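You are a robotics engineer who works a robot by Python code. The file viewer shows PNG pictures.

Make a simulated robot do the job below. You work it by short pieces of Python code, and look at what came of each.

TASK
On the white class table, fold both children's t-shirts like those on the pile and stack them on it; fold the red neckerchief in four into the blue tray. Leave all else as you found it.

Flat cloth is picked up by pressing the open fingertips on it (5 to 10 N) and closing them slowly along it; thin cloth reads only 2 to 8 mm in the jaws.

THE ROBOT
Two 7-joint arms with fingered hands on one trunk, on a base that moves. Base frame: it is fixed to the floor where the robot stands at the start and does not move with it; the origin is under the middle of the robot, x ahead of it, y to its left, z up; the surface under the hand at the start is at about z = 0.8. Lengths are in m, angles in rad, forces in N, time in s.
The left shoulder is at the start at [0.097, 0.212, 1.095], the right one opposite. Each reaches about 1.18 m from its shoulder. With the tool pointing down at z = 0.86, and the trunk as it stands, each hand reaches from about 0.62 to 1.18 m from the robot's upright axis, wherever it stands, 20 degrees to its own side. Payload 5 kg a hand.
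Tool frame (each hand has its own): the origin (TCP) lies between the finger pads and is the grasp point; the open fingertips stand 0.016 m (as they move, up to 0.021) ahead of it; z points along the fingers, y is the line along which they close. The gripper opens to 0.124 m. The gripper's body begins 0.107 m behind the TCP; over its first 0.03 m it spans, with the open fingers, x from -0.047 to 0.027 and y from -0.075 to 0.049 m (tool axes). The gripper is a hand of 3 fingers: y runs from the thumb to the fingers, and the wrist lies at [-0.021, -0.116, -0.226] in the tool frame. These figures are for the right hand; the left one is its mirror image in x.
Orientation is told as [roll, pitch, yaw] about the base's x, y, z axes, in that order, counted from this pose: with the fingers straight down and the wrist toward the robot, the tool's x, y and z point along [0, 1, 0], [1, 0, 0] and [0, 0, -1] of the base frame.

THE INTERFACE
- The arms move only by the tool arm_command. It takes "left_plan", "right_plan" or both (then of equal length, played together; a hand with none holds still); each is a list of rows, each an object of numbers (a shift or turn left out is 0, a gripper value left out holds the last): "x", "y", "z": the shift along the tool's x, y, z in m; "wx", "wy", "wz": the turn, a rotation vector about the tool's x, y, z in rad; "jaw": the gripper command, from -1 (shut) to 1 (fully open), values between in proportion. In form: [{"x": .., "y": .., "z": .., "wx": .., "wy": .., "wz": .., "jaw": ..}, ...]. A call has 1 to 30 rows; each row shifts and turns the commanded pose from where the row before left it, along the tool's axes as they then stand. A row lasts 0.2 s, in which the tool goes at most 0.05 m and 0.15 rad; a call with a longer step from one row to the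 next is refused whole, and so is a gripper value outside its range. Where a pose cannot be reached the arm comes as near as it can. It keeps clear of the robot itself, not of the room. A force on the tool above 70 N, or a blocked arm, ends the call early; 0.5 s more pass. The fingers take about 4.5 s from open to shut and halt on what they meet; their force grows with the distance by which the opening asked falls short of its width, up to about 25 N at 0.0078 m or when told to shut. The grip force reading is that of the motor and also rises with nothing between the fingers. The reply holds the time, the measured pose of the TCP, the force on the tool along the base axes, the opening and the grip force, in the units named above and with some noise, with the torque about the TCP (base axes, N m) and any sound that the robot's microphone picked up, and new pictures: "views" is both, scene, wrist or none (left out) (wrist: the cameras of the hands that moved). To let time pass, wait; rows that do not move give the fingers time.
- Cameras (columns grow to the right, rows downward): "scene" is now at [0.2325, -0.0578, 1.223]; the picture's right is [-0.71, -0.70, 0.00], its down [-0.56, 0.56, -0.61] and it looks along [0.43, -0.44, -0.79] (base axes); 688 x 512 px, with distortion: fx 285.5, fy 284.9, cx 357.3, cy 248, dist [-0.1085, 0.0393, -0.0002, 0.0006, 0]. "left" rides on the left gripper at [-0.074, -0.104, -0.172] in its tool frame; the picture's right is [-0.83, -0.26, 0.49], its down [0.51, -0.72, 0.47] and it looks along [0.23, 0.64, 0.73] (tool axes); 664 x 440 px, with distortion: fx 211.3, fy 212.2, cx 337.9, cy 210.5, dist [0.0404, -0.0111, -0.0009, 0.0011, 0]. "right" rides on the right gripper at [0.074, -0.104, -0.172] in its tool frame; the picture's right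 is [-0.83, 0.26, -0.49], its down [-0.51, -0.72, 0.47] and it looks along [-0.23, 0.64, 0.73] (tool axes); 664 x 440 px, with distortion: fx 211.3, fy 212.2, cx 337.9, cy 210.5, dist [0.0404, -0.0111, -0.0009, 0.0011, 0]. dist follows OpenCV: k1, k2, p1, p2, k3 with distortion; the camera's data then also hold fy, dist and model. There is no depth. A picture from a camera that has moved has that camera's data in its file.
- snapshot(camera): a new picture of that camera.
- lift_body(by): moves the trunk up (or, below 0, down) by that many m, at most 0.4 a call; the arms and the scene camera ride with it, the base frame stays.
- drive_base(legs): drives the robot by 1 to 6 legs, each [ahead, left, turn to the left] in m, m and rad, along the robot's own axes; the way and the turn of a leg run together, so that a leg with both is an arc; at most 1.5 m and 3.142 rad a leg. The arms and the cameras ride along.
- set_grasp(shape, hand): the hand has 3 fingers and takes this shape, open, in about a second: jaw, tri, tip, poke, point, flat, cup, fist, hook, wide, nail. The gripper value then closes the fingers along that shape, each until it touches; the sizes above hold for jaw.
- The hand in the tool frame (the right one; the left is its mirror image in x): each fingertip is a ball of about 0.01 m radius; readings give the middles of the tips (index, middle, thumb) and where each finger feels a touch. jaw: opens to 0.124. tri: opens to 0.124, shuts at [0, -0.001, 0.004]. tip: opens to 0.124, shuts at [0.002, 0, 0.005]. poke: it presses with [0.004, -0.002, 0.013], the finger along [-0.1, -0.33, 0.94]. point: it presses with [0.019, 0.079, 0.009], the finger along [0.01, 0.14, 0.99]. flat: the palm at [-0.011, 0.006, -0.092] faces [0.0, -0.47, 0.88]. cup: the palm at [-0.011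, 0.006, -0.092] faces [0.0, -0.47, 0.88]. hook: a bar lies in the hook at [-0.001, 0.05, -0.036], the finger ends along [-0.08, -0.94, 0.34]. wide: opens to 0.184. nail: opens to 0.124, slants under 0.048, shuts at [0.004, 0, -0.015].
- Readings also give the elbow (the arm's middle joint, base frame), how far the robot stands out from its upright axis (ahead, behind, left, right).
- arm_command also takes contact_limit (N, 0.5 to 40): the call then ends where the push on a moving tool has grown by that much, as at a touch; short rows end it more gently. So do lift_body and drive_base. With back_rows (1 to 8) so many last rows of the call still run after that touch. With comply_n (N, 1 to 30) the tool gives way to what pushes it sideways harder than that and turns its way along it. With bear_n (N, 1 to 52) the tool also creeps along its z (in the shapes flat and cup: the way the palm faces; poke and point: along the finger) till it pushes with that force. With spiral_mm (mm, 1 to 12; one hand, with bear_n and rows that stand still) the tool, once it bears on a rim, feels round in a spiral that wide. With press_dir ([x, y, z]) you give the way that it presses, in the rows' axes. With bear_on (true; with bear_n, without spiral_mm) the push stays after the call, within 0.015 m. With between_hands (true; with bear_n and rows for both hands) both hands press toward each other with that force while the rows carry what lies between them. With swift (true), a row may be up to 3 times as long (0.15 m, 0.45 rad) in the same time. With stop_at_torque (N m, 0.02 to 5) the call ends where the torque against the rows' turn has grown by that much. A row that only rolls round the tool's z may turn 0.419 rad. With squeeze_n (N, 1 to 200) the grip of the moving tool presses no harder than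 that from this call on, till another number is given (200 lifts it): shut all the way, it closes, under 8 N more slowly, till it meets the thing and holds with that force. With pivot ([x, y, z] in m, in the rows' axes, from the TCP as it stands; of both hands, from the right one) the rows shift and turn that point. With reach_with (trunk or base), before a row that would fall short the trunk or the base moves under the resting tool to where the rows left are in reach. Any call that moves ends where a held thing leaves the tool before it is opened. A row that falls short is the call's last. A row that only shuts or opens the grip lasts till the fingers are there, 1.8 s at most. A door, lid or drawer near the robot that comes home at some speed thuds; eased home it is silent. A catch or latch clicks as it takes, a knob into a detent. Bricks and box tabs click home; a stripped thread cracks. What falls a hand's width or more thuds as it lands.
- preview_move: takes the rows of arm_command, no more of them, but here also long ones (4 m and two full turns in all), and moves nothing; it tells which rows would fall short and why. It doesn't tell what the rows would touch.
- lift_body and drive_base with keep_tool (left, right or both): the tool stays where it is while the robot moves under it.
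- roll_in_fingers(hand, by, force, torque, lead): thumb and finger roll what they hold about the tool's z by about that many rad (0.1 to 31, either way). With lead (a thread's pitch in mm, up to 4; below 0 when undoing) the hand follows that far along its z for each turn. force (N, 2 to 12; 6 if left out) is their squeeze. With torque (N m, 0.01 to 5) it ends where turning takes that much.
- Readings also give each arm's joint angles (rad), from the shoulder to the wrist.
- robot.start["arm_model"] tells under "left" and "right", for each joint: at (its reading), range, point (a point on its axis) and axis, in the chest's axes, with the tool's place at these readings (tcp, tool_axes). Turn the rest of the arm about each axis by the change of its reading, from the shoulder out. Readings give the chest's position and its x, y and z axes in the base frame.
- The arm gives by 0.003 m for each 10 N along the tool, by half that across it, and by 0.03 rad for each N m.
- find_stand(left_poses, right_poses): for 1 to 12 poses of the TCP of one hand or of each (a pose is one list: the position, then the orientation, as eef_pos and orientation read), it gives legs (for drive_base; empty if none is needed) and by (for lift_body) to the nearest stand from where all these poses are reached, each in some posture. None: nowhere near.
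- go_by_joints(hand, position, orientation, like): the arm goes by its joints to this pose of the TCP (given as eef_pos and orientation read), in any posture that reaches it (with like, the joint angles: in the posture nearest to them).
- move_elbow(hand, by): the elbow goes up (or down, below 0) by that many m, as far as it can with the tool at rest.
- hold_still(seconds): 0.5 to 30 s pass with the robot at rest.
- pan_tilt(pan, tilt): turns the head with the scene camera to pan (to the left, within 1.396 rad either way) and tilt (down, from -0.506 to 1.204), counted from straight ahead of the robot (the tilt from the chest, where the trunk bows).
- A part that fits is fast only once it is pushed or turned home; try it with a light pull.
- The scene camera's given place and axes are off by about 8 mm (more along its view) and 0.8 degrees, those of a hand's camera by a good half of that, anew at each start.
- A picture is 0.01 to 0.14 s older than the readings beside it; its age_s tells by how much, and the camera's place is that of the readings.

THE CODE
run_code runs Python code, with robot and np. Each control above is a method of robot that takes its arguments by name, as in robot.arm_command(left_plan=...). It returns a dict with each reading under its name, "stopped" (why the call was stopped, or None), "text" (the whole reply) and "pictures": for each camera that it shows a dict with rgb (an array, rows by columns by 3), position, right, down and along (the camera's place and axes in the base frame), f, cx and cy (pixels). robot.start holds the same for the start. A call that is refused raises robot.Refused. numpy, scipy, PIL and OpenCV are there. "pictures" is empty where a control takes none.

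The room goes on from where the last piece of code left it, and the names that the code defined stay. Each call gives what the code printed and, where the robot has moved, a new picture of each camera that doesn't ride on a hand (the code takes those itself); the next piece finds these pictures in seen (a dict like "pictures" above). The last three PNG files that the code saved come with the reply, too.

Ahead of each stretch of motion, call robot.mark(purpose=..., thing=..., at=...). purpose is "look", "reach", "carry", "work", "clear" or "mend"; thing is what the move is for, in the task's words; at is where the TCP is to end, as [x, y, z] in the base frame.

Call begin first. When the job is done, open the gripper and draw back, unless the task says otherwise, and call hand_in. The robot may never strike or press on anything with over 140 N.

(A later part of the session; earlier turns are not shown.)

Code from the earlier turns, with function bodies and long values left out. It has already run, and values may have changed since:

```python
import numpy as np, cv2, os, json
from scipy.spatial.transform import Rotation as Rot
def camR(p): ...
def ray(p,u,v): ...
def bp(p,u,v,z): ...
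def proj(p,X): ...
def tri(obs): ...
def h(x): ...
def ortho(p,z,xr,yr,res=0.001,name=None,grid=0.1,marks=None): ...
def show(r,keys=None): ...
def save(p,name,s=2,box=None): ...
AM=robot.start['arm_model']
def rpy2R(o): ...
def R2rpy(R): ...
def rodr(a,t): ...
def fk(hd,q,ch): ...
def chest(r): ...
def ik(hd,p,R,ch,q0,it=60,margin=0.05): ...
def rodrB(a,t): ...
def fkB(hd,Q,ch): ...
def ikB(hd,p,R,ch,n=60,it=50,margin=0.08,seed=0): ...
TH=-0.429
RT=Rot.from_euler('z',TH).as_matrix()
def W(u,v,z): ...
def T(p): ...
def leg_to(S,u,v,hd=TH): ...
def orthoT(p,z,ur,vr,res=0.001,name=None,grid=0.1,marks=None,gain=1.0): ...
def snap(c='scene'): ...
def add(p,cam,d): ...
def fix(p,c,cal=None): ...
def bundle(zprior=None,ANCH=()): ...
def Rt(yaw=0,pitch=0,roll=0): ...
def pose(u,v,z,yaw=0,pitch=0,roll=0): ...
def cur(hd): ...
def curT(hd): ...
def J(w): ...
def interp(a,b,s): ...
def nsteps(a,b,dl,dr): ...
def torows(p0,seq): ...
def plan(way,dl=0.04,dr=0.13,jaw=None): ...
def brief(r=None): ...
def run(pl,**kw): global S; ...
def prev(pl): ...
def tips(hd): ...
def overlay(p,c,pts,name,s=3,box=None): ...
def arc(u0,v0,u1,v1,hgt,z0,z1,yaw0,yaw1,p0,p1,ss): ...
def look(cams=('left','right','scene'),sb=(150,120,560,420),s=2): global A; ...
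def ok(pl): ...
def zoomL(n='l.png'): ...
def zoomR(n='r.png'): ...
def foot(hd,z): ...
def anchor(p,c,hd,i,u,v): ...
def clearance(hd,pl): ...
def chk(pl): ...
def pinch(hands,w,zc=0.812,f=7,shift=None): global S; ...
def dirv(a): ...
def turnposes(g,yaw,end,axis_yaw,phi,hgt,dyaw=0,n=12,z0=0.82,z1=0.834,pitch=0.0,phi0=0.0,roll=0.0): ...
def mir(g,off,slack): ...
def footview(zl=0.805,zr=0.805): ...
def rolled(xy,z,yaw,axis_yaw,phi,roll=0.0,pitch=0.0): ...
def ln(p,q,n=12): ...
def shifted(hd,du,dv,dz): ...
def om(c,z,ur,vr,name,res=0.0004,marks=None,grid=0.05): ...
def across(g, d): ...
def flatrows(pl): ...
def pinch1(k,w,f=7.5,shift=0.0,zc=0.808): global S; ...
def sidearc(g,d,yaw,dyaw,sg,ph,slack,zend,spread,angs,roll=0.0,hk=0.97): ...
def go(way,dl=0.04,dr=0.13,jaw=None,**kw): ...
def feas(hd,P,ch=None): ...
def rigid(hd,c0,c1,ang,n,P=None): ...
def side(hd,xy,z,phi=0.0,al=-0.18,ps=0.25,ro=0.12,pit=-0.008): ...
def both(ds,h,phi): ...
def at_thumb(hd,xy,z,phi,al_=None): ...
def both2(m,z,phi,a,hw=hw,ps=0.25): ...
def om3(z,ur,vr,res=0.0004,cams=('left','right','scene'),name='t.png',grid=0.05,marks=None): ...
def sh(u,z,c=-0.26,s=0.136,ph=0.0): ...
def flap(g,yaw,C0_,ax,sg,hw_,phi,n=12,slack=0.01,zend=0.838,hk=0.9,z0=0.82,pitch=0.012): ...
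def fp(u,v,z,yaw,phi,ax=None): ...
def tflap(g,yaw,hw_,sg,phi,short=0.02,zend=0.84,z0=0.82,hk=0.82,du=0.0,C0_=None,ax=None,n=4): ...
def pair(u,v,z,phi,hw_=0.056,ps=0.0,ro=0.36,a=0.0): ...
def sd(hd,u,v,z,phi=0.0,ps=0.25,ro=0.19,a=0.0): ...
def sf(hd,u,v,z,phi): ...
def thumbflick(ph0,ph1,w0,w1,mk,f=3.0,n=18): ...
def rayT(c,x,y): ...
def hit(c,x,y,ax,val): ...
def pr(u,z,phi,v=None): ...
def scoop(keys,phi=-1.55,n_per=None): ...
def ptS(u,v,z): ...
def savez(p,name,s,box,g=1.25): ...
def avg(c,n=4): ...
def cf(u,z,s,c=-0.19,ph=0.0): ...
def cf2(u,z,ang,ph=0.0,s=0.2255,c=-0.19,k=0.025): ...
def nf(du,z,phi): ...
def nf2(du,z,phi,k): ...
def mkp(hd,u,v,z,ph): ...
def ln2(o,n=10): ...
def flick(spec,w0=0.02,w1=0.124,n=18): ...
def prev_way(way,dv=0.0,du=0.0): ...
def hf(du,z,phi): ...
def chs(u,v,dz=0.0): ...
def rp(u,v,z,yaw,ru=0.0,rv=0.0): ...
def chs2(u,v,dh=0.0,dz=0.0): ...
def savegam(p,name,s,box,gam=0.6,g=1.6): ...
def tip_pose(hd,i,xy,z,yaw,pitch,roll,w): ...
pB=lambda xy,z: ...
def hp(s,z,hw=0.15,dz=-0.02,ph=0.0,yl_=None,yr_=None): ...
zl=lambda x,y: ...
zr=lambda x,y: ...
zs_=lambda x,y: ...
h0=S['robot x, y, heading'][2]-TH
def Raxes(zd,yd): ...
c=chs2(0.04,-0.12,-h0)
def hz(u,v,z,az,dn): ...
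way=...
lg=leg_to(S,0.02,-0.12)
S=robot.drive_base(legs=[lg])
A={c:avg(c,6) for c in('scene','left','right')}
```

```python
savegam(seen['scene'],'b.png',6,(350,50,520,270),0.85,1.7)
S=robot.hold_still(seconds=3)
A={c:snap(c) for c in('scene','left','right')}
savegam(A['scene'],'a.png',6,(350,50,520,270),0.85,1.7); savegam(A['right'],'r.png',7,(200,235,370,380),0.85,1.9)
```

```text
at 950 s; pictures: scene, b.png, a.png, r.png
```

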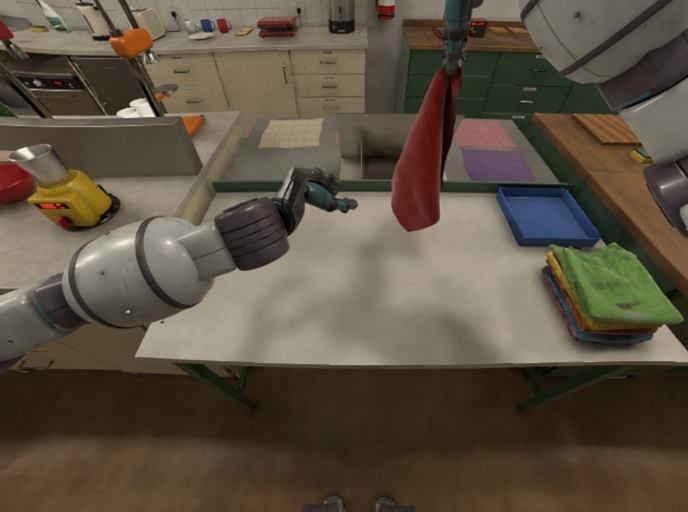

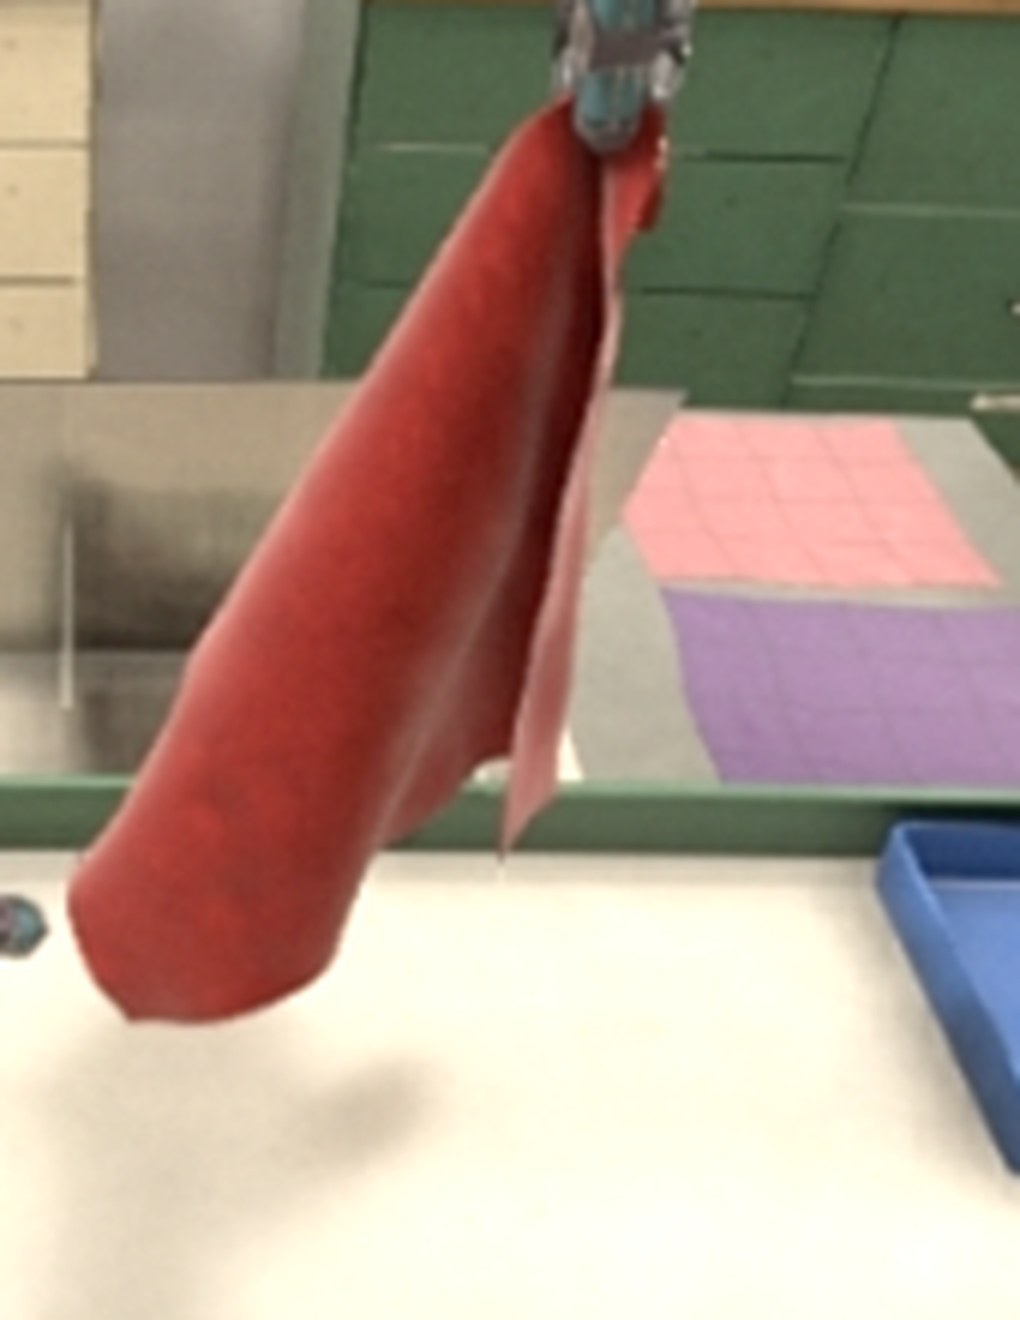

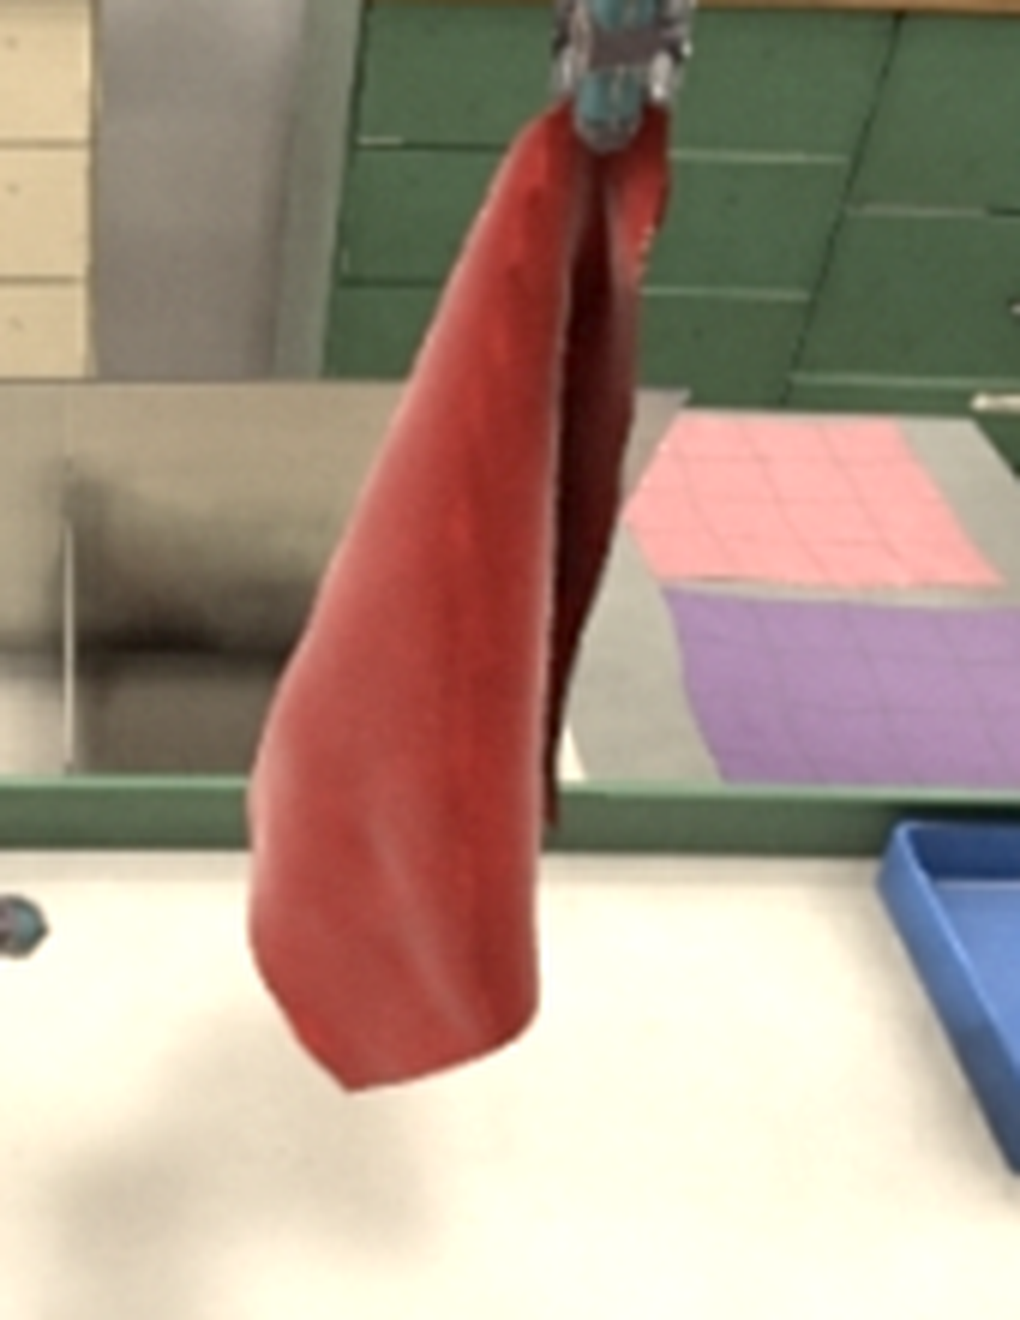

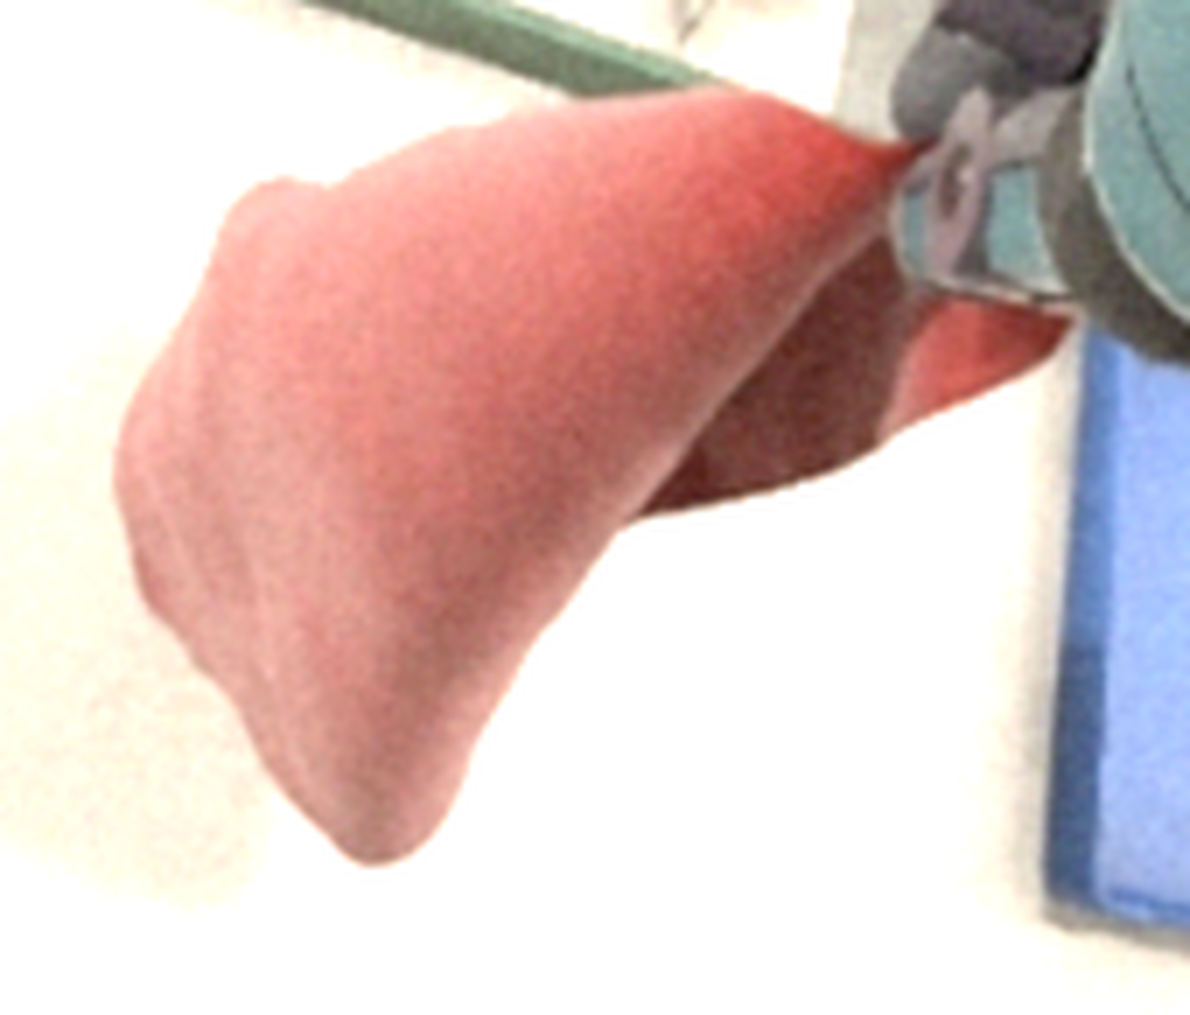

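```python
Lc,Rc,Sc=[fix(A[c],c) for c in ('left','right','scene')]
print('D ray',[hit(Sc,350+555/6,50+825/6,2,z) for z in (0.94,0.97,1.0)],'A ray',[hit(Sc,350+348/6,50+1090/6,2,z) for z in (0.805,0.82,0.84)])
go({'right':[pose(0.845,-0.315,1.262,-0.2,0.012,0),pose(0.855,-0.375,1.225,-0.25,0.012,0),pose(0.86,-0.42,1.205,-0.25,0.012,0)]},dl=0.014,dr=0.1)
S=robot.hold_still(seconds=1)
A={c:snap(c) for c in('scene','left','right')}
savegam(A['scene'],'a.png',6,(370,80,550,270),0.85,1.7); save(A['right'],'r.png'); save(A['left'],'l.png')
```

```text
D ray [array([ 0.889, -0.354,  0.94 ]), array([ 0.85, -0.34,  0.97]), array([ 0.81 , -0.327,  1.   ])] A ray [array([ 0.832, -0.262,  0.805]), array([ 0.818, -0.258,  0.82 ]), array([ 0.799, -0.254,  0.84 ])]
reach True {'right': (0.221, 'elbow', 'pile', 12)}
t 953.2 stopped None
  left [ 0.6712 -0.0742  1.0814  0.569  -0.003  -1.021 ] F [0.3, -0.5, -0.1] w 0.0486 g 0.1 elb [0.31 0.44 1.1 ]
  right [ 0.8601 -0.421   1.2052 -0.248   0.012   0.002 ] F [0.5, 0.7, 0.0] w 0.0 g 25.2 elb [ 0.42 -0.64  1.22]
at 955 s; pictures: scene, a.png, r.png, l.png
```

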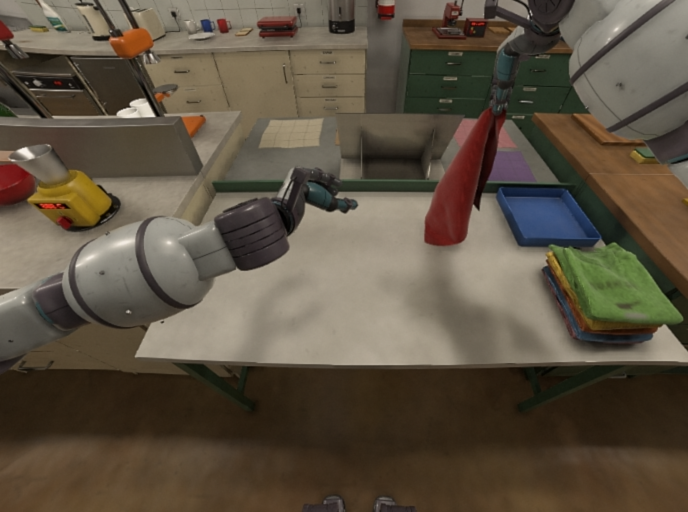

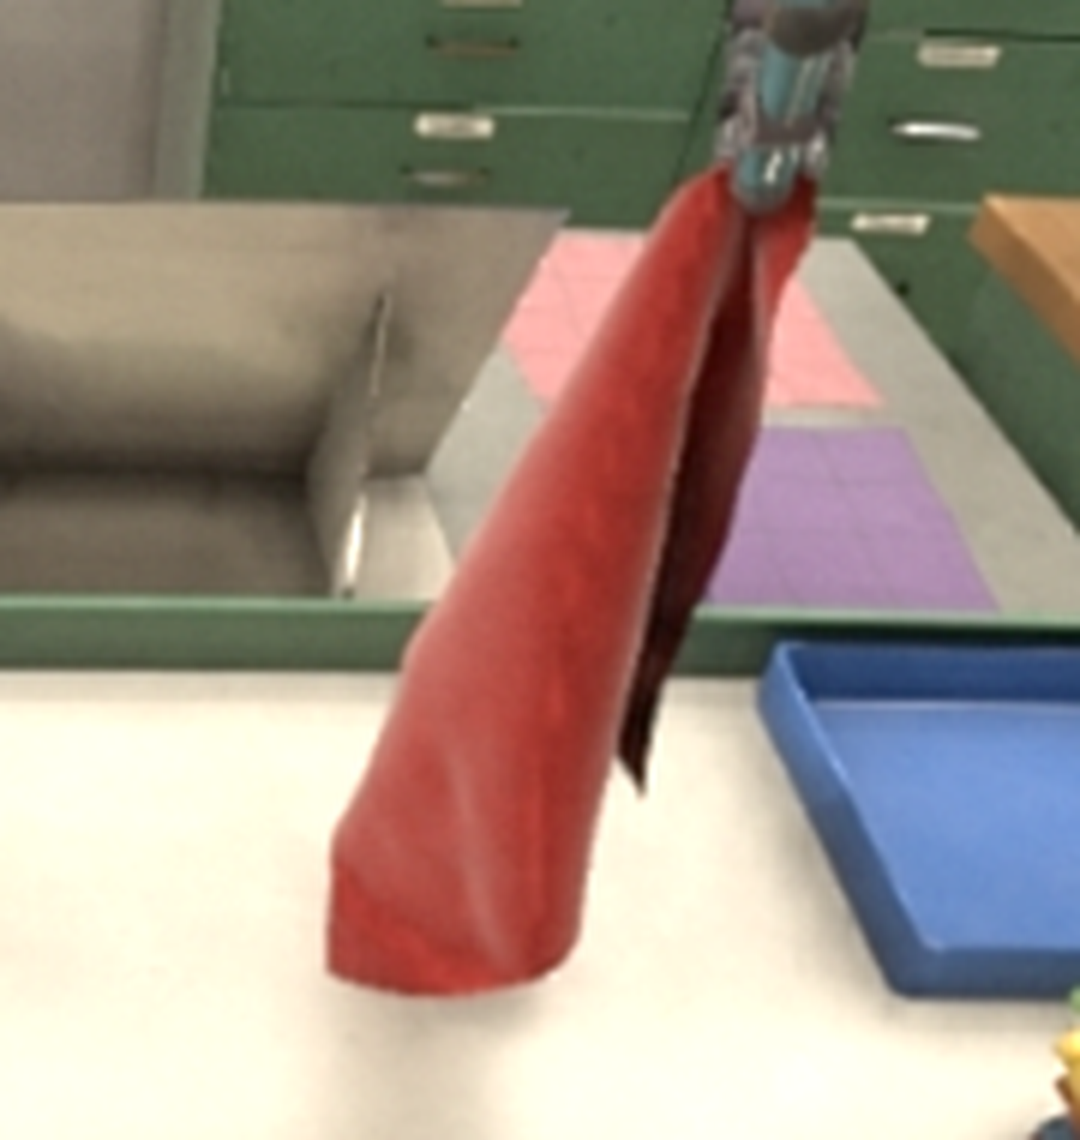

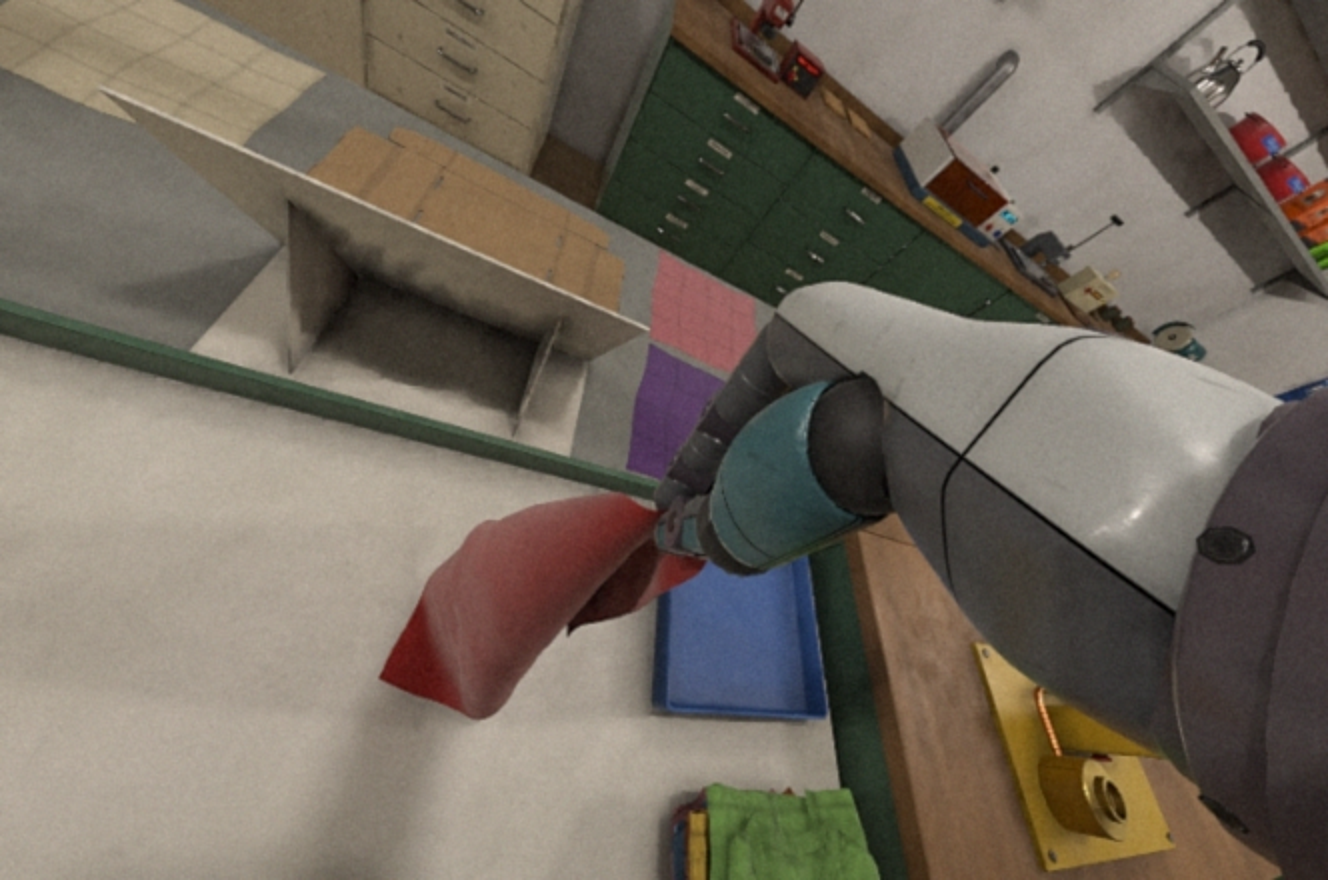

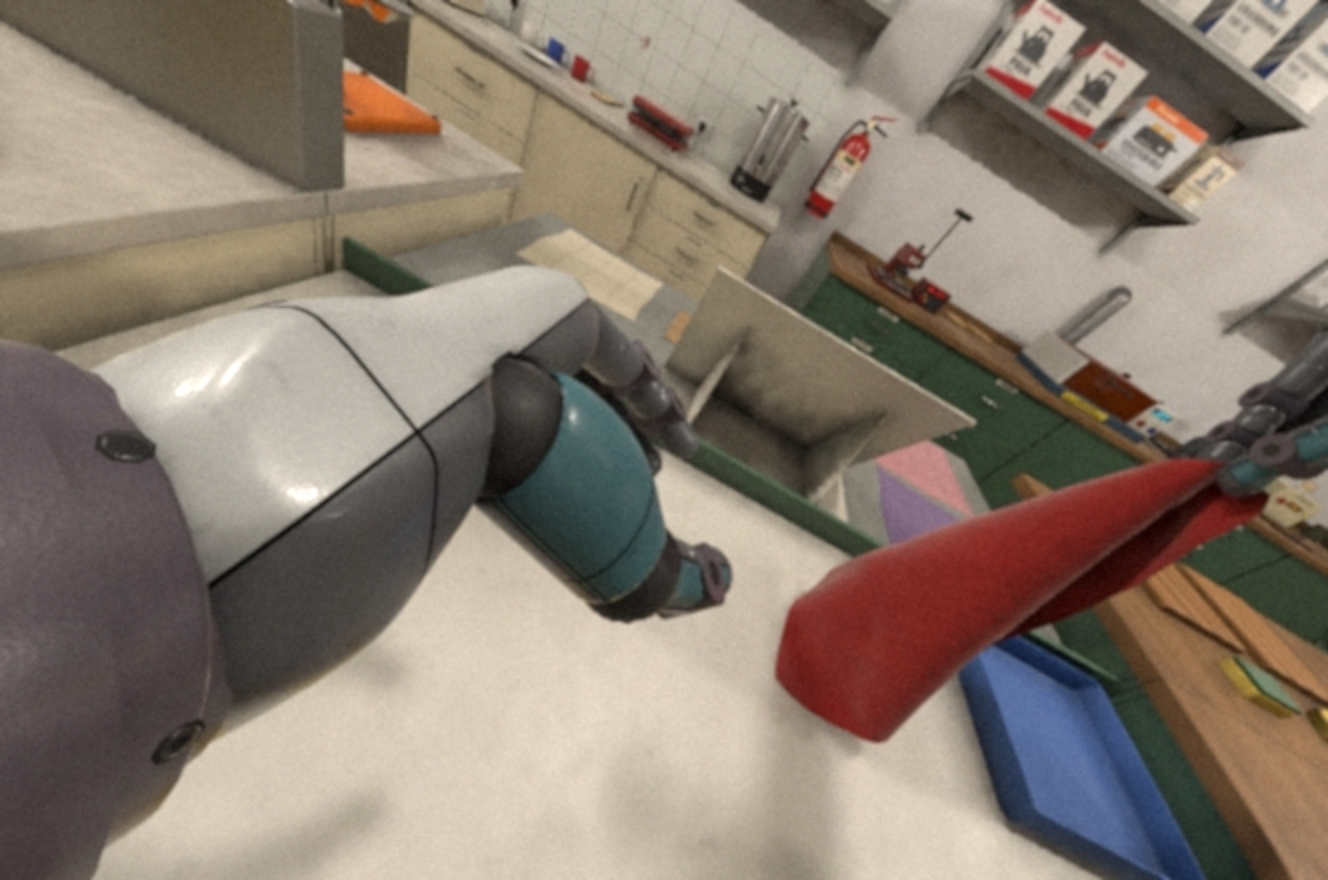

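```python
A={c:avg(c,6) for c in('scene','left','right')}
Lc,Rc,Sc=[fix(A[c],c) for c in ('left','right','scene')]
savegam(A['right'],'r.png',8,(185,235,365,370),0.85,1.9); savegam(A['scene'],'a.png',10,(415,140,510,255),0.8,1.8)
for nm,o in (('D',[(Rc,284,317),(Sc,370+642/6,80+797/6)]),('lobe',[(Rc,239,358),(Sc,370+545/6,80+965/6),(Lc,438,369)]),('A',[(Rc,190,339),(Sc,370+328/6,80+972/6),(Lc,389,340)])):
    X,e=tri(o); print(nm,T(X).round(3),e)
for x,y in ((660,690),(700,595),(738,490),(762,400)):
    print([hit(Sc,370+x/6,80+y/6,0,u) for u in (0.84,0.87,0.90)])
```

```text
D [ 0.835 -0.463  0.89 ] [0.0018, 0.0018]
lobe [ 0.762 -0.406  0.839] [0.0016, 0.0034, 0.0027]
A [ 0.788 -0.311  0.803] [0.0015, 0.0022, 0.0035]
[array([ 0.84 , -0.451,  0.954]), array([ 0.87 , -0.466,  0.93 ]), array([ 0.9  , -0.482,  0.907])]
[array([ 0.84 , -0.452,  1.01 ]), array([ 0.87 , -0.468,  0.988]), array([ 0.9  , -0.483,  0.967])]
[array([ 0.84 , -0.451,  1.065]), array([ 0.87 , -0.466,  1.046]), array([ 0.9  , -0.482,  1.027])]
[array([ 0.84 , -0.447,  1.108]), array([ 0.87 , -0.462,  1.091]), array([ 0.9  , -0.477,  1.074])]
at 956 s; pictures: r.png, a.png
```

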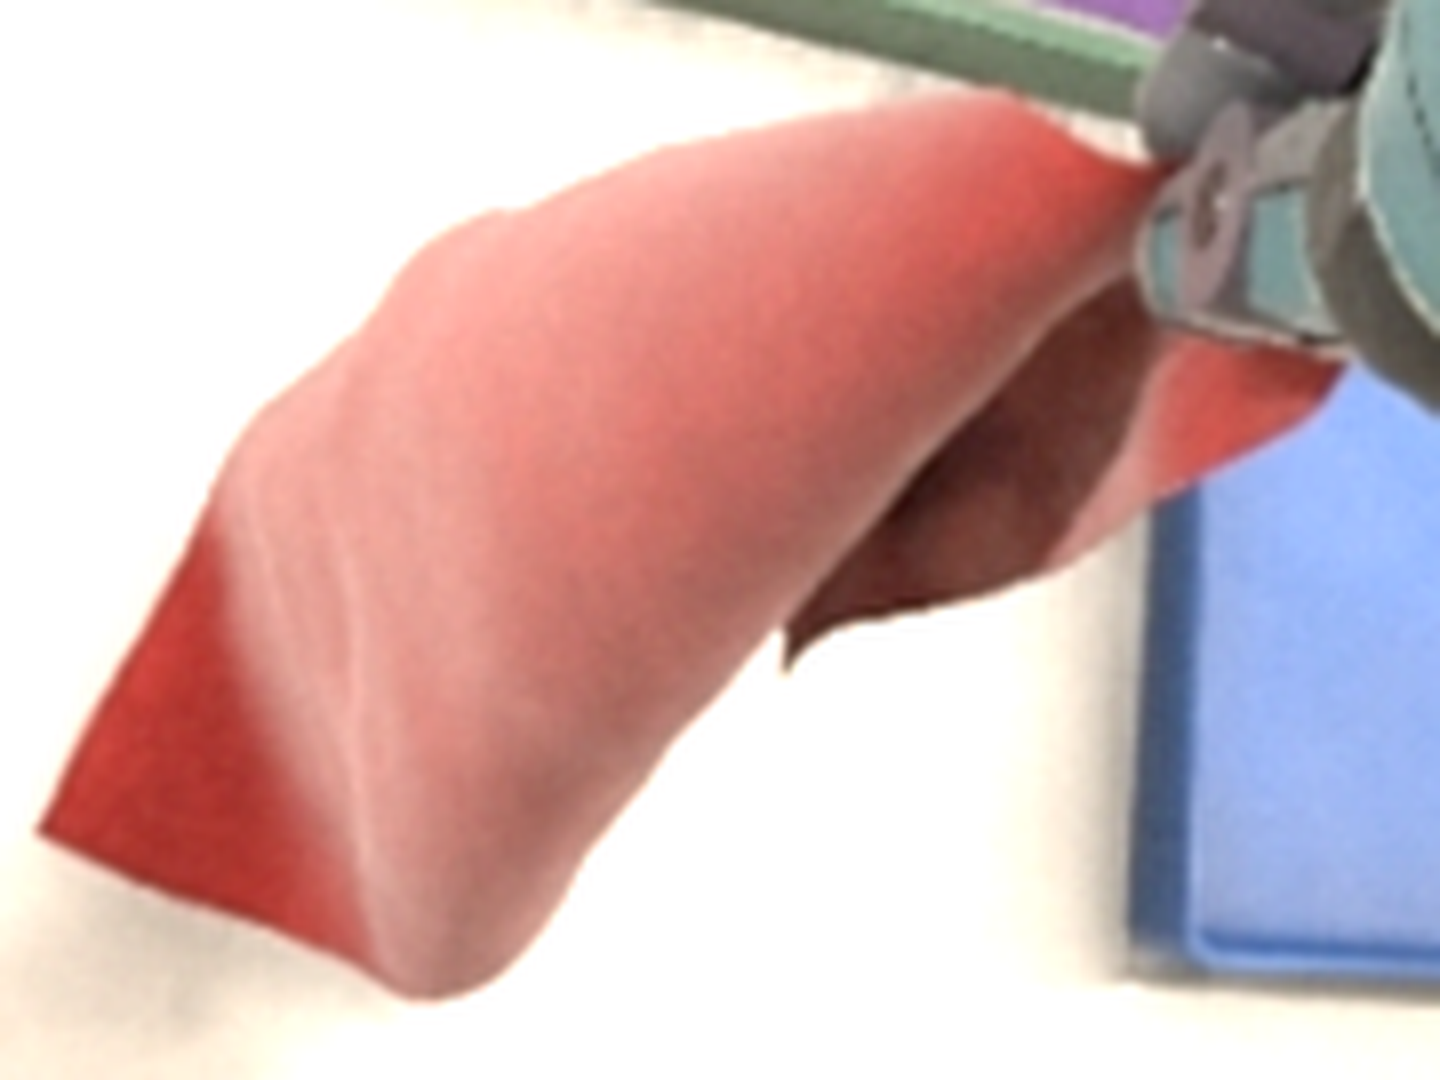

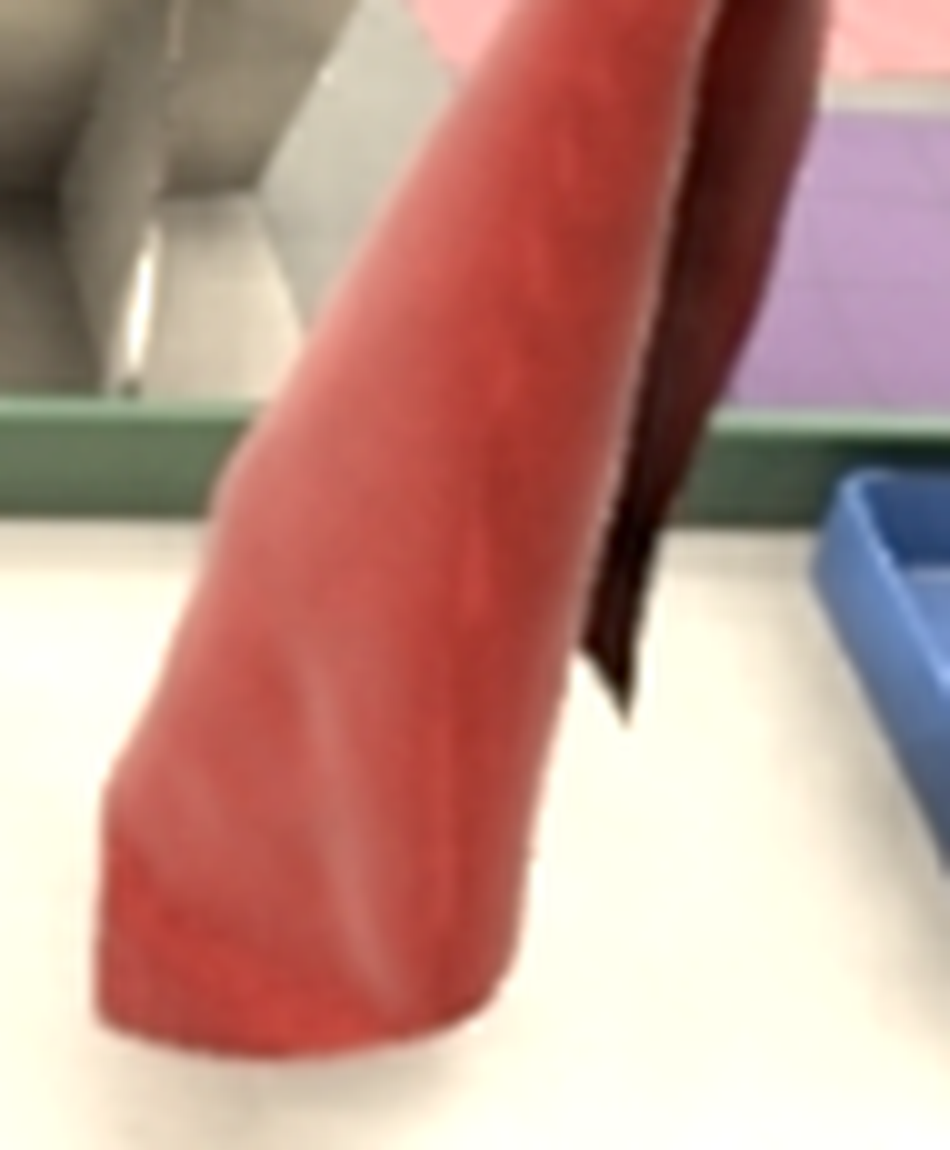

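```python
A={c:avg(c,4) for c in('scene','left','right')}
save(A['scene'],'a.png',2); save(A['left'],'l.png',2); save(A['right'],'r.png',2)
print(curT('left').round(3),curT('right').round(3)); print(S['left_joint angles'],S['right_joint angles'])
```

```text
[ 0.671 -0.074  1.081  0.569 -0.003 -1.021] [ 0.86  -0.421  1.205 -0.248  0.012  0.   ]
[1.115, 0.878, -1.086, 2.337, 0.14, -1.169, 2.328] [1.55, 0.759, -0.815, 1.609, 0.81, -1.663, 0.792]
at 956 s; pictures: a.png, l.png, r.png
```

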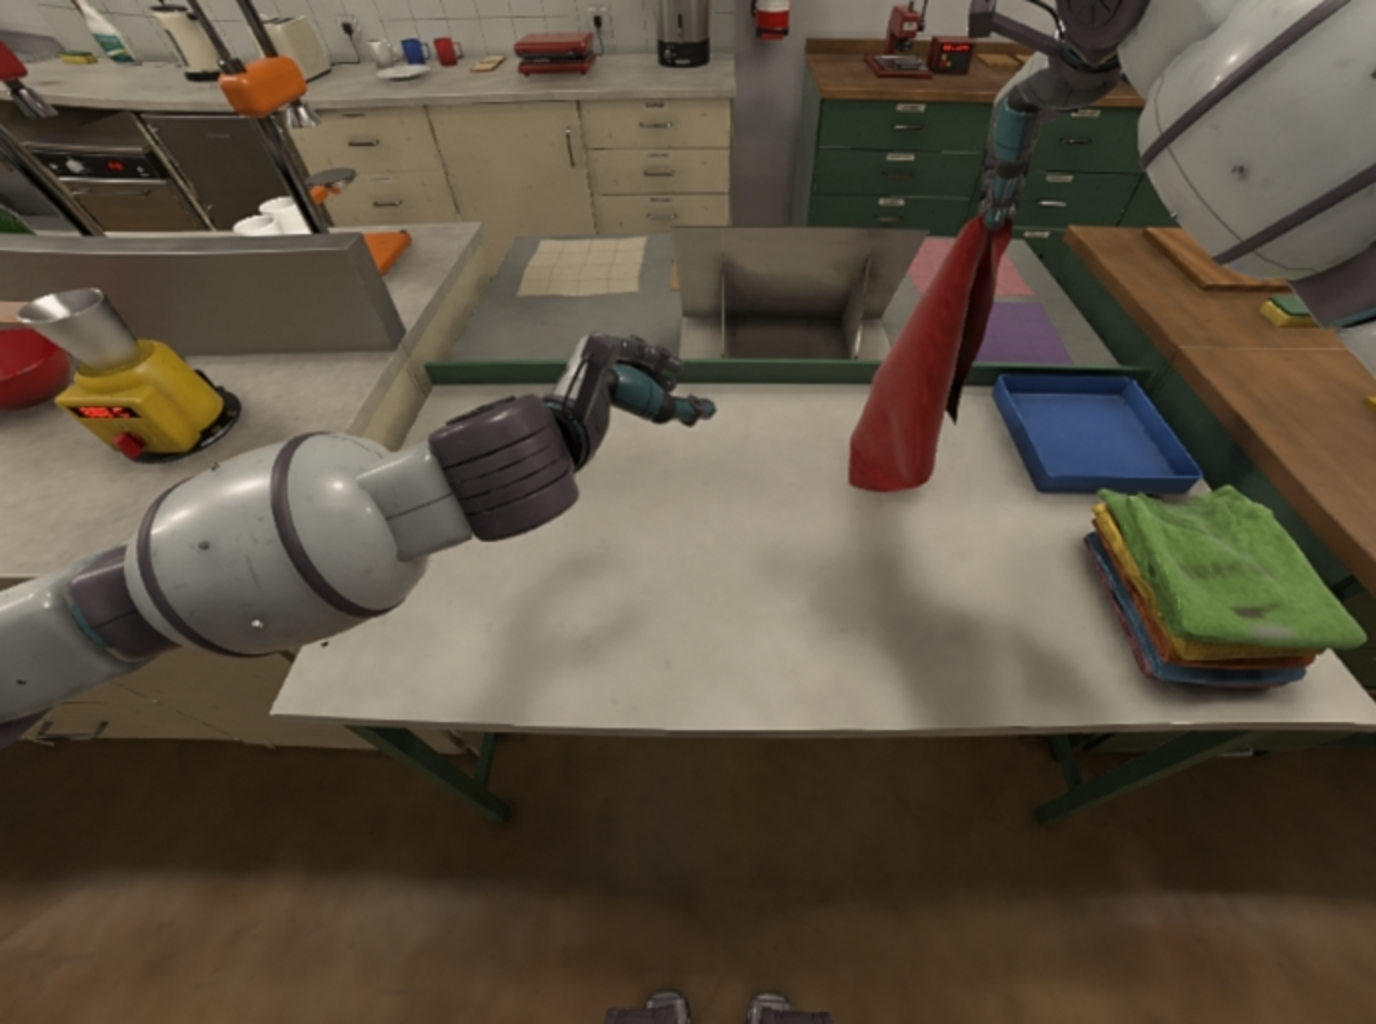

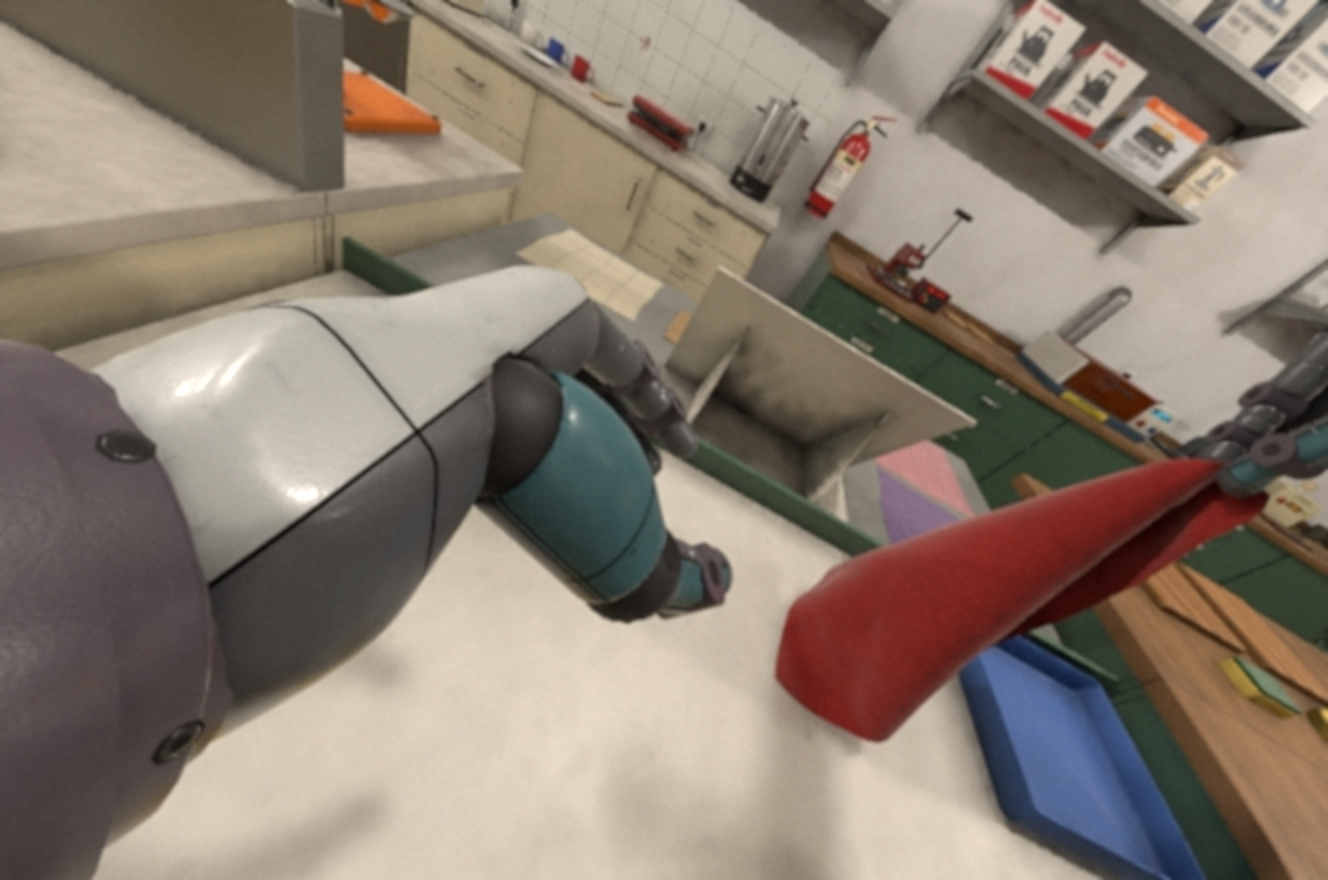

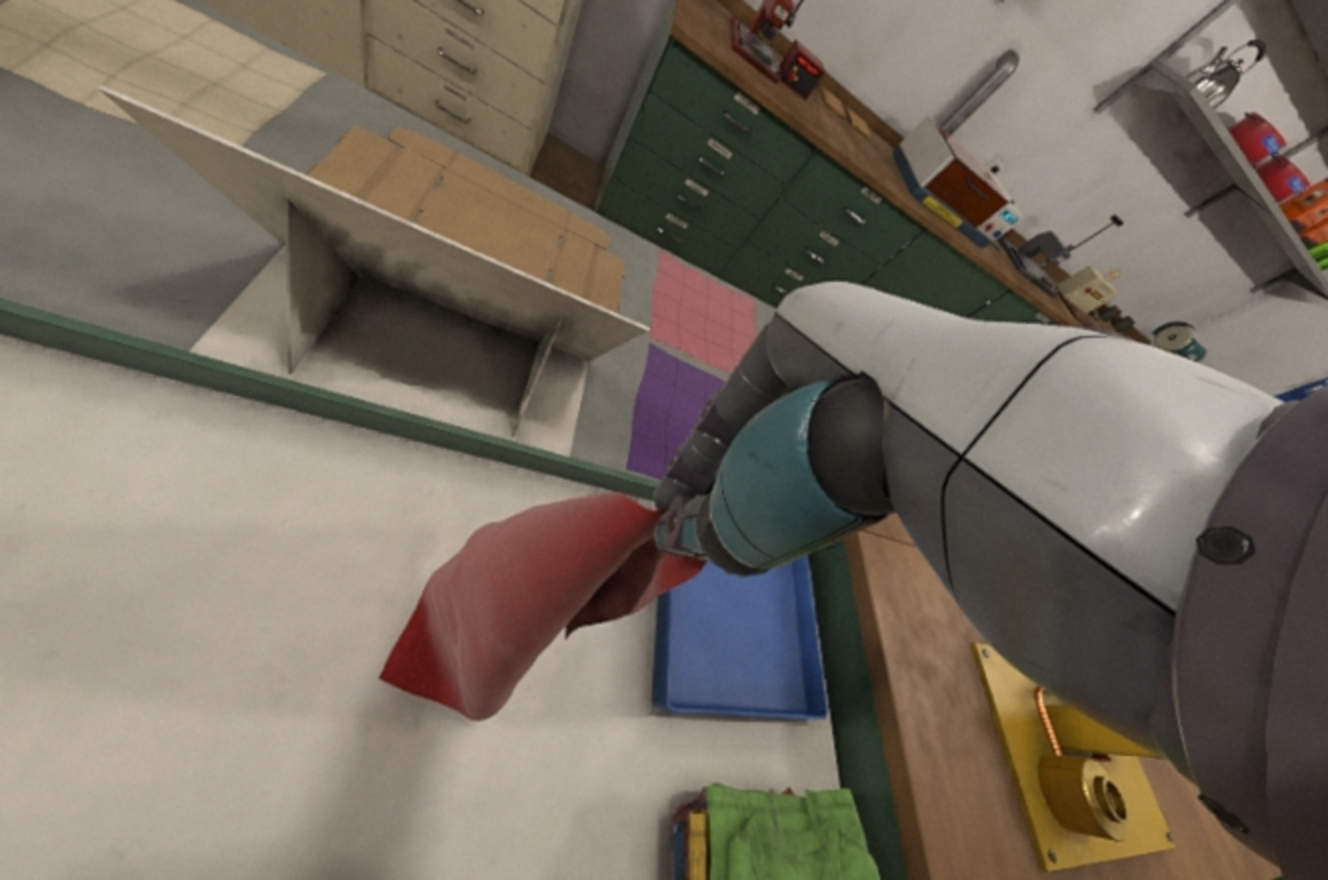

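```python
print(AM['left']['lim'].round(2)); print(AM['right']['lim'].round(2))
def hy(u,v,z,az,dn=0.0): return (W(u,v,z),Raxes([np.cos(az)*np.cos(dn),np.sin(az)*np.cos(dn),-np.sin(dn)],[*dirv(az-np.pi/2),0]))
for yaw in(-0.25,-0.5,-0.7,-0.9):
    print('R',yaw,feas('right',pose(0.85,-0.30,1.30,yaw,0.012)),feas('right',pose(0.85,-0.30,1.30,yaw,-0.25)))
for az in(-0.5,-0.25,0,0.25):
    for dn in(0,0.25):
        print('L',az,dn,feas('left',hy(0.82,-0.33,1.01,az,dn)),feas('left',hy(0.67,-0.32,1.02,az,dn)))
```

```text
[[-1.15  2.97]
 [-0.4   2.57]
 [-2.57  2.57]
 [ 0.03  2.51]
 [-2.86  2.86]
 [-2.01  2.01]
 [-3.    3.  ]]
[[-1.15  2.97]
 [-0.4   2.57]
 [-2.57  2.57]
 [ 0.03  2.51]
 [-2.86  2.86]
 [-2.01  2.01]
 [-3.    3.  ]]
R -0.25 (0.38, array([ 0.46, -0.61,  1.38])) (0.43, array([ 0.45, -0.63,  1.35]))
R -0.5 (0.21, array([ 0.48, -0.58,  1.37])) (0.34, array([ 0.45, -0.6 ,  1.41]))
R -0.7 (0.15, array([ 0.48, -0.57,  1.4 ])) (0.18, array([ 0.47, -0.58,  1.42]))
R -0.9 (0.25, array([ 0.46, -0.55,  1.49])) (0.12, array([ 0.48, -0.2 ,  1.12]))
L -0.5 0 (0.82, array([0.48, 0.26, 1.14])) (0.57, array([0.28, 0.24, 0.92]))
L -0.5 0.25 (0.82, array([0.49, 0.26, 1.18])) (0.53, array([0.31, 0.22, 0.93]))
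L -0.25 0 (0.79, array([0.46, 0.24, 1.1 ])) (0.51, array([0.51, 0.25, 1.22]))
L -0.25 0.25 (0.78, array([0.46, 0.24, 1.1 ])) (0.47, array([0.51, 0.25, 1.27]))
L 0 0 (0.71, array([0.47, 0.21, 1.1 ])) (0.51, array([0.45, 0.24, 1.08]))
L 0 0.25 (0.71, array([0.47, 0.21, 1.09])) (0.47, array([0.53, 0.18, 1.29]))
L 0.25 0 (0.6, array([0.47, 0.16, 1.08])) (0.57, array([0.44, 0.18, 1.04]))
L 0.25 0.25 (0.6, array([0.52, 0.15, 1.19])) (0.52, array([0.46, 0.18, 1.06]))
at 956 s; pictures: none, as the robot has not moved
```

```python
def track(hd,poses,q=None,P=None,ch=None,verbose=True):
    q=np.array(S[hd+'_joint angles'] if q is None else q); P=P or cur(hd); ch=ch or chest(S); m=AM[hd]
    for w in poses:
        n=nsteps(P,w,0.03,0.1); worst=0
        for j in range(n):
            p,R=interp(P,w,(j+1)/n); q,e,pts=ik(hd,p,R,ch,q,it=25,margin=0.05); worst=max(worst,e)
        P=w
        if verbose: print(T(w[0]).round(2),'err',round(worst,4),q.round(2),'elb',T(pts[3]).round(2),'wr',T(pts[5]).round(2))
    return q
def rollz(P,a): return (P[0],P[1]@Rot.from_rotvec([0,0,a]).as_matrix())
seqL=[hy(0.67,-0.32,1.02,-0.1),hy(0.82,-0.33,1.01,-0.1),pose(0.56,-0.33,1.25,-1.57),pose(0.52,-0.36,1.18,-1.57),pose(0.52,-0.15,1.02,-1.57),rp(0.52,-0.37,0.84,-1.57,0.4)]
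for sg in(1,-1):
    mid=rollz(hz(0.67,-0.2,1.08,-0.55,0.28),sg*np.pi/2)
    print(sg,'mid y',(RT.T@mid[1][:,1]).round(2))
    track('left',[mid]+seqL)
    print(prev_way({'left':[mid]+seqL[:2]}))
print((RT.T@seqL[-1][1]).round(2))
```

```text
1 mid y [ 0.24 -0.14  0.96]
[ 0.67 -0.2   1.08] err 0.0 [ 1.16  0.7  -1.45  2.11 -1.16 -0.9   1.92] elb [0.36 0.37 1.07] wr [ 0.47 -0.05  1.03]
[ 0.67 -0.32  1.02] err 0.0005 [ 1.58  0.37 -1.9   2.01 -0.64 -1.01  0.31] elb [0.5  0.24 1.17] wr [ 0.46 -0.18  1.04]
[ 0.82 -0.33  1.01] err 0.0 [ 1.61  0.31 -1.84  1.65 -0.7  -0.73  0.5 ] elb [0.51 0.21 1.18] wr [ 0.61 -0.19  1.03]
[ 0.56 -0.33  1.25] err 0.0 [ 2.34  0.33 -1.75  1.83  2.1  -0.81 -0.2 ] elb [0.49 0.22 1.52] wr [ 0.58 -0.21  1.48]
[ 0.52 -0.36  1.18] err 0.0 [ 2.33  0.25 -1.85  1.91  1.96 -0.64 -0.05] elb [0.49 0.18 1.52] wr [ 0.54 -0.24  1.41]
[ 0.52 -0.15  1.02] err 0.0 [ 2.19  0.65 -2.1   2.16  1.76 -0.52 -0.26] elb [0.45 0.36 1.42] wr [ 0.54 -0.03  1.25]
[ 0.52 -0.37  0.84] err 0.0 [ 1.99 -0.13 -2.19  1.6   1.64 -0.71  0.11] elb [0.54 0.01 1.35] wr [ 0.54 -0.35  1.09]
every row is in reach
-1 mid y [-0.24  0.14 -0.96]
[ 0.67 -0.2   1.08] err 0.0005 [ 0.64 -0.29 -0.37  2.18 -0.05 -1.94  2.95] elb [ 0.24 -0.05  0.9 ] wr [ 0.5  -0.12  1.25]
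[ 0.67 -0.32  1.02] err 0.1174 [ 0.15 -0.35 -0.37  1.82  1.38 -0.45  2.95] elb [ 0.03 -0.08  0.88] wr [ 0.45 -0.2   0.93]
[ 0.82 -0.33  1.01] err 0.0946 [ 0.53 -0.35 -0.26  1.45  1.49 -0.43  2.95] elb [ 0.19 -0.08  0.89] wr [ 0.61 -0.21  0.94]
[ 0.56 -0.33  1.25] err 0.2718 [ 0.7  -0.35 -0.87  2.3   2.81  1.96  2.49] elb [ 0.25 -0.1   0.92] wr [ 0.34 -0.26  1.33]
[ 0.52 -0.36  1.18] err 0.26 [ 0.57 -0.35 -0.94  2.31  2.81  1.96  2.5 ] elb [ 0.2 -0.1  0.9] wr [ 0.31 -0.27  1.3 ]
[ 0.52 -0.15  1.02] err 0.2277 [ 0.3  -0.35 -0.56  2.36  2.81  1.96  1.96] elb [ 0.09 -0.09  0.88] wr [ 0.38 -0.15  1.21]
[ 0.52 -0.37  0.84] err 0.1777 [ 0.4  -0.35 -0.76  1.78  2.81  1.8   2.25] elb [ 0.13 -0.09  0.89] wr [ 0.43 -0.36  1.07]
left hand would fall short: row 2, 3 (row 2: joint 2, 7 at its end (1 is at the shoulder); short by 0.114 m and 1.431 rad; another posture of the arm reaches the last pose; with reach_with the robot looks for a place from which the rows are in reach)
[[ 1.    0.   -0.  ]
 [ 0.   -0.92  0.4 ]
 [ 0.   -0.4  -0.92]]
at 956 s; pictures: scene
```

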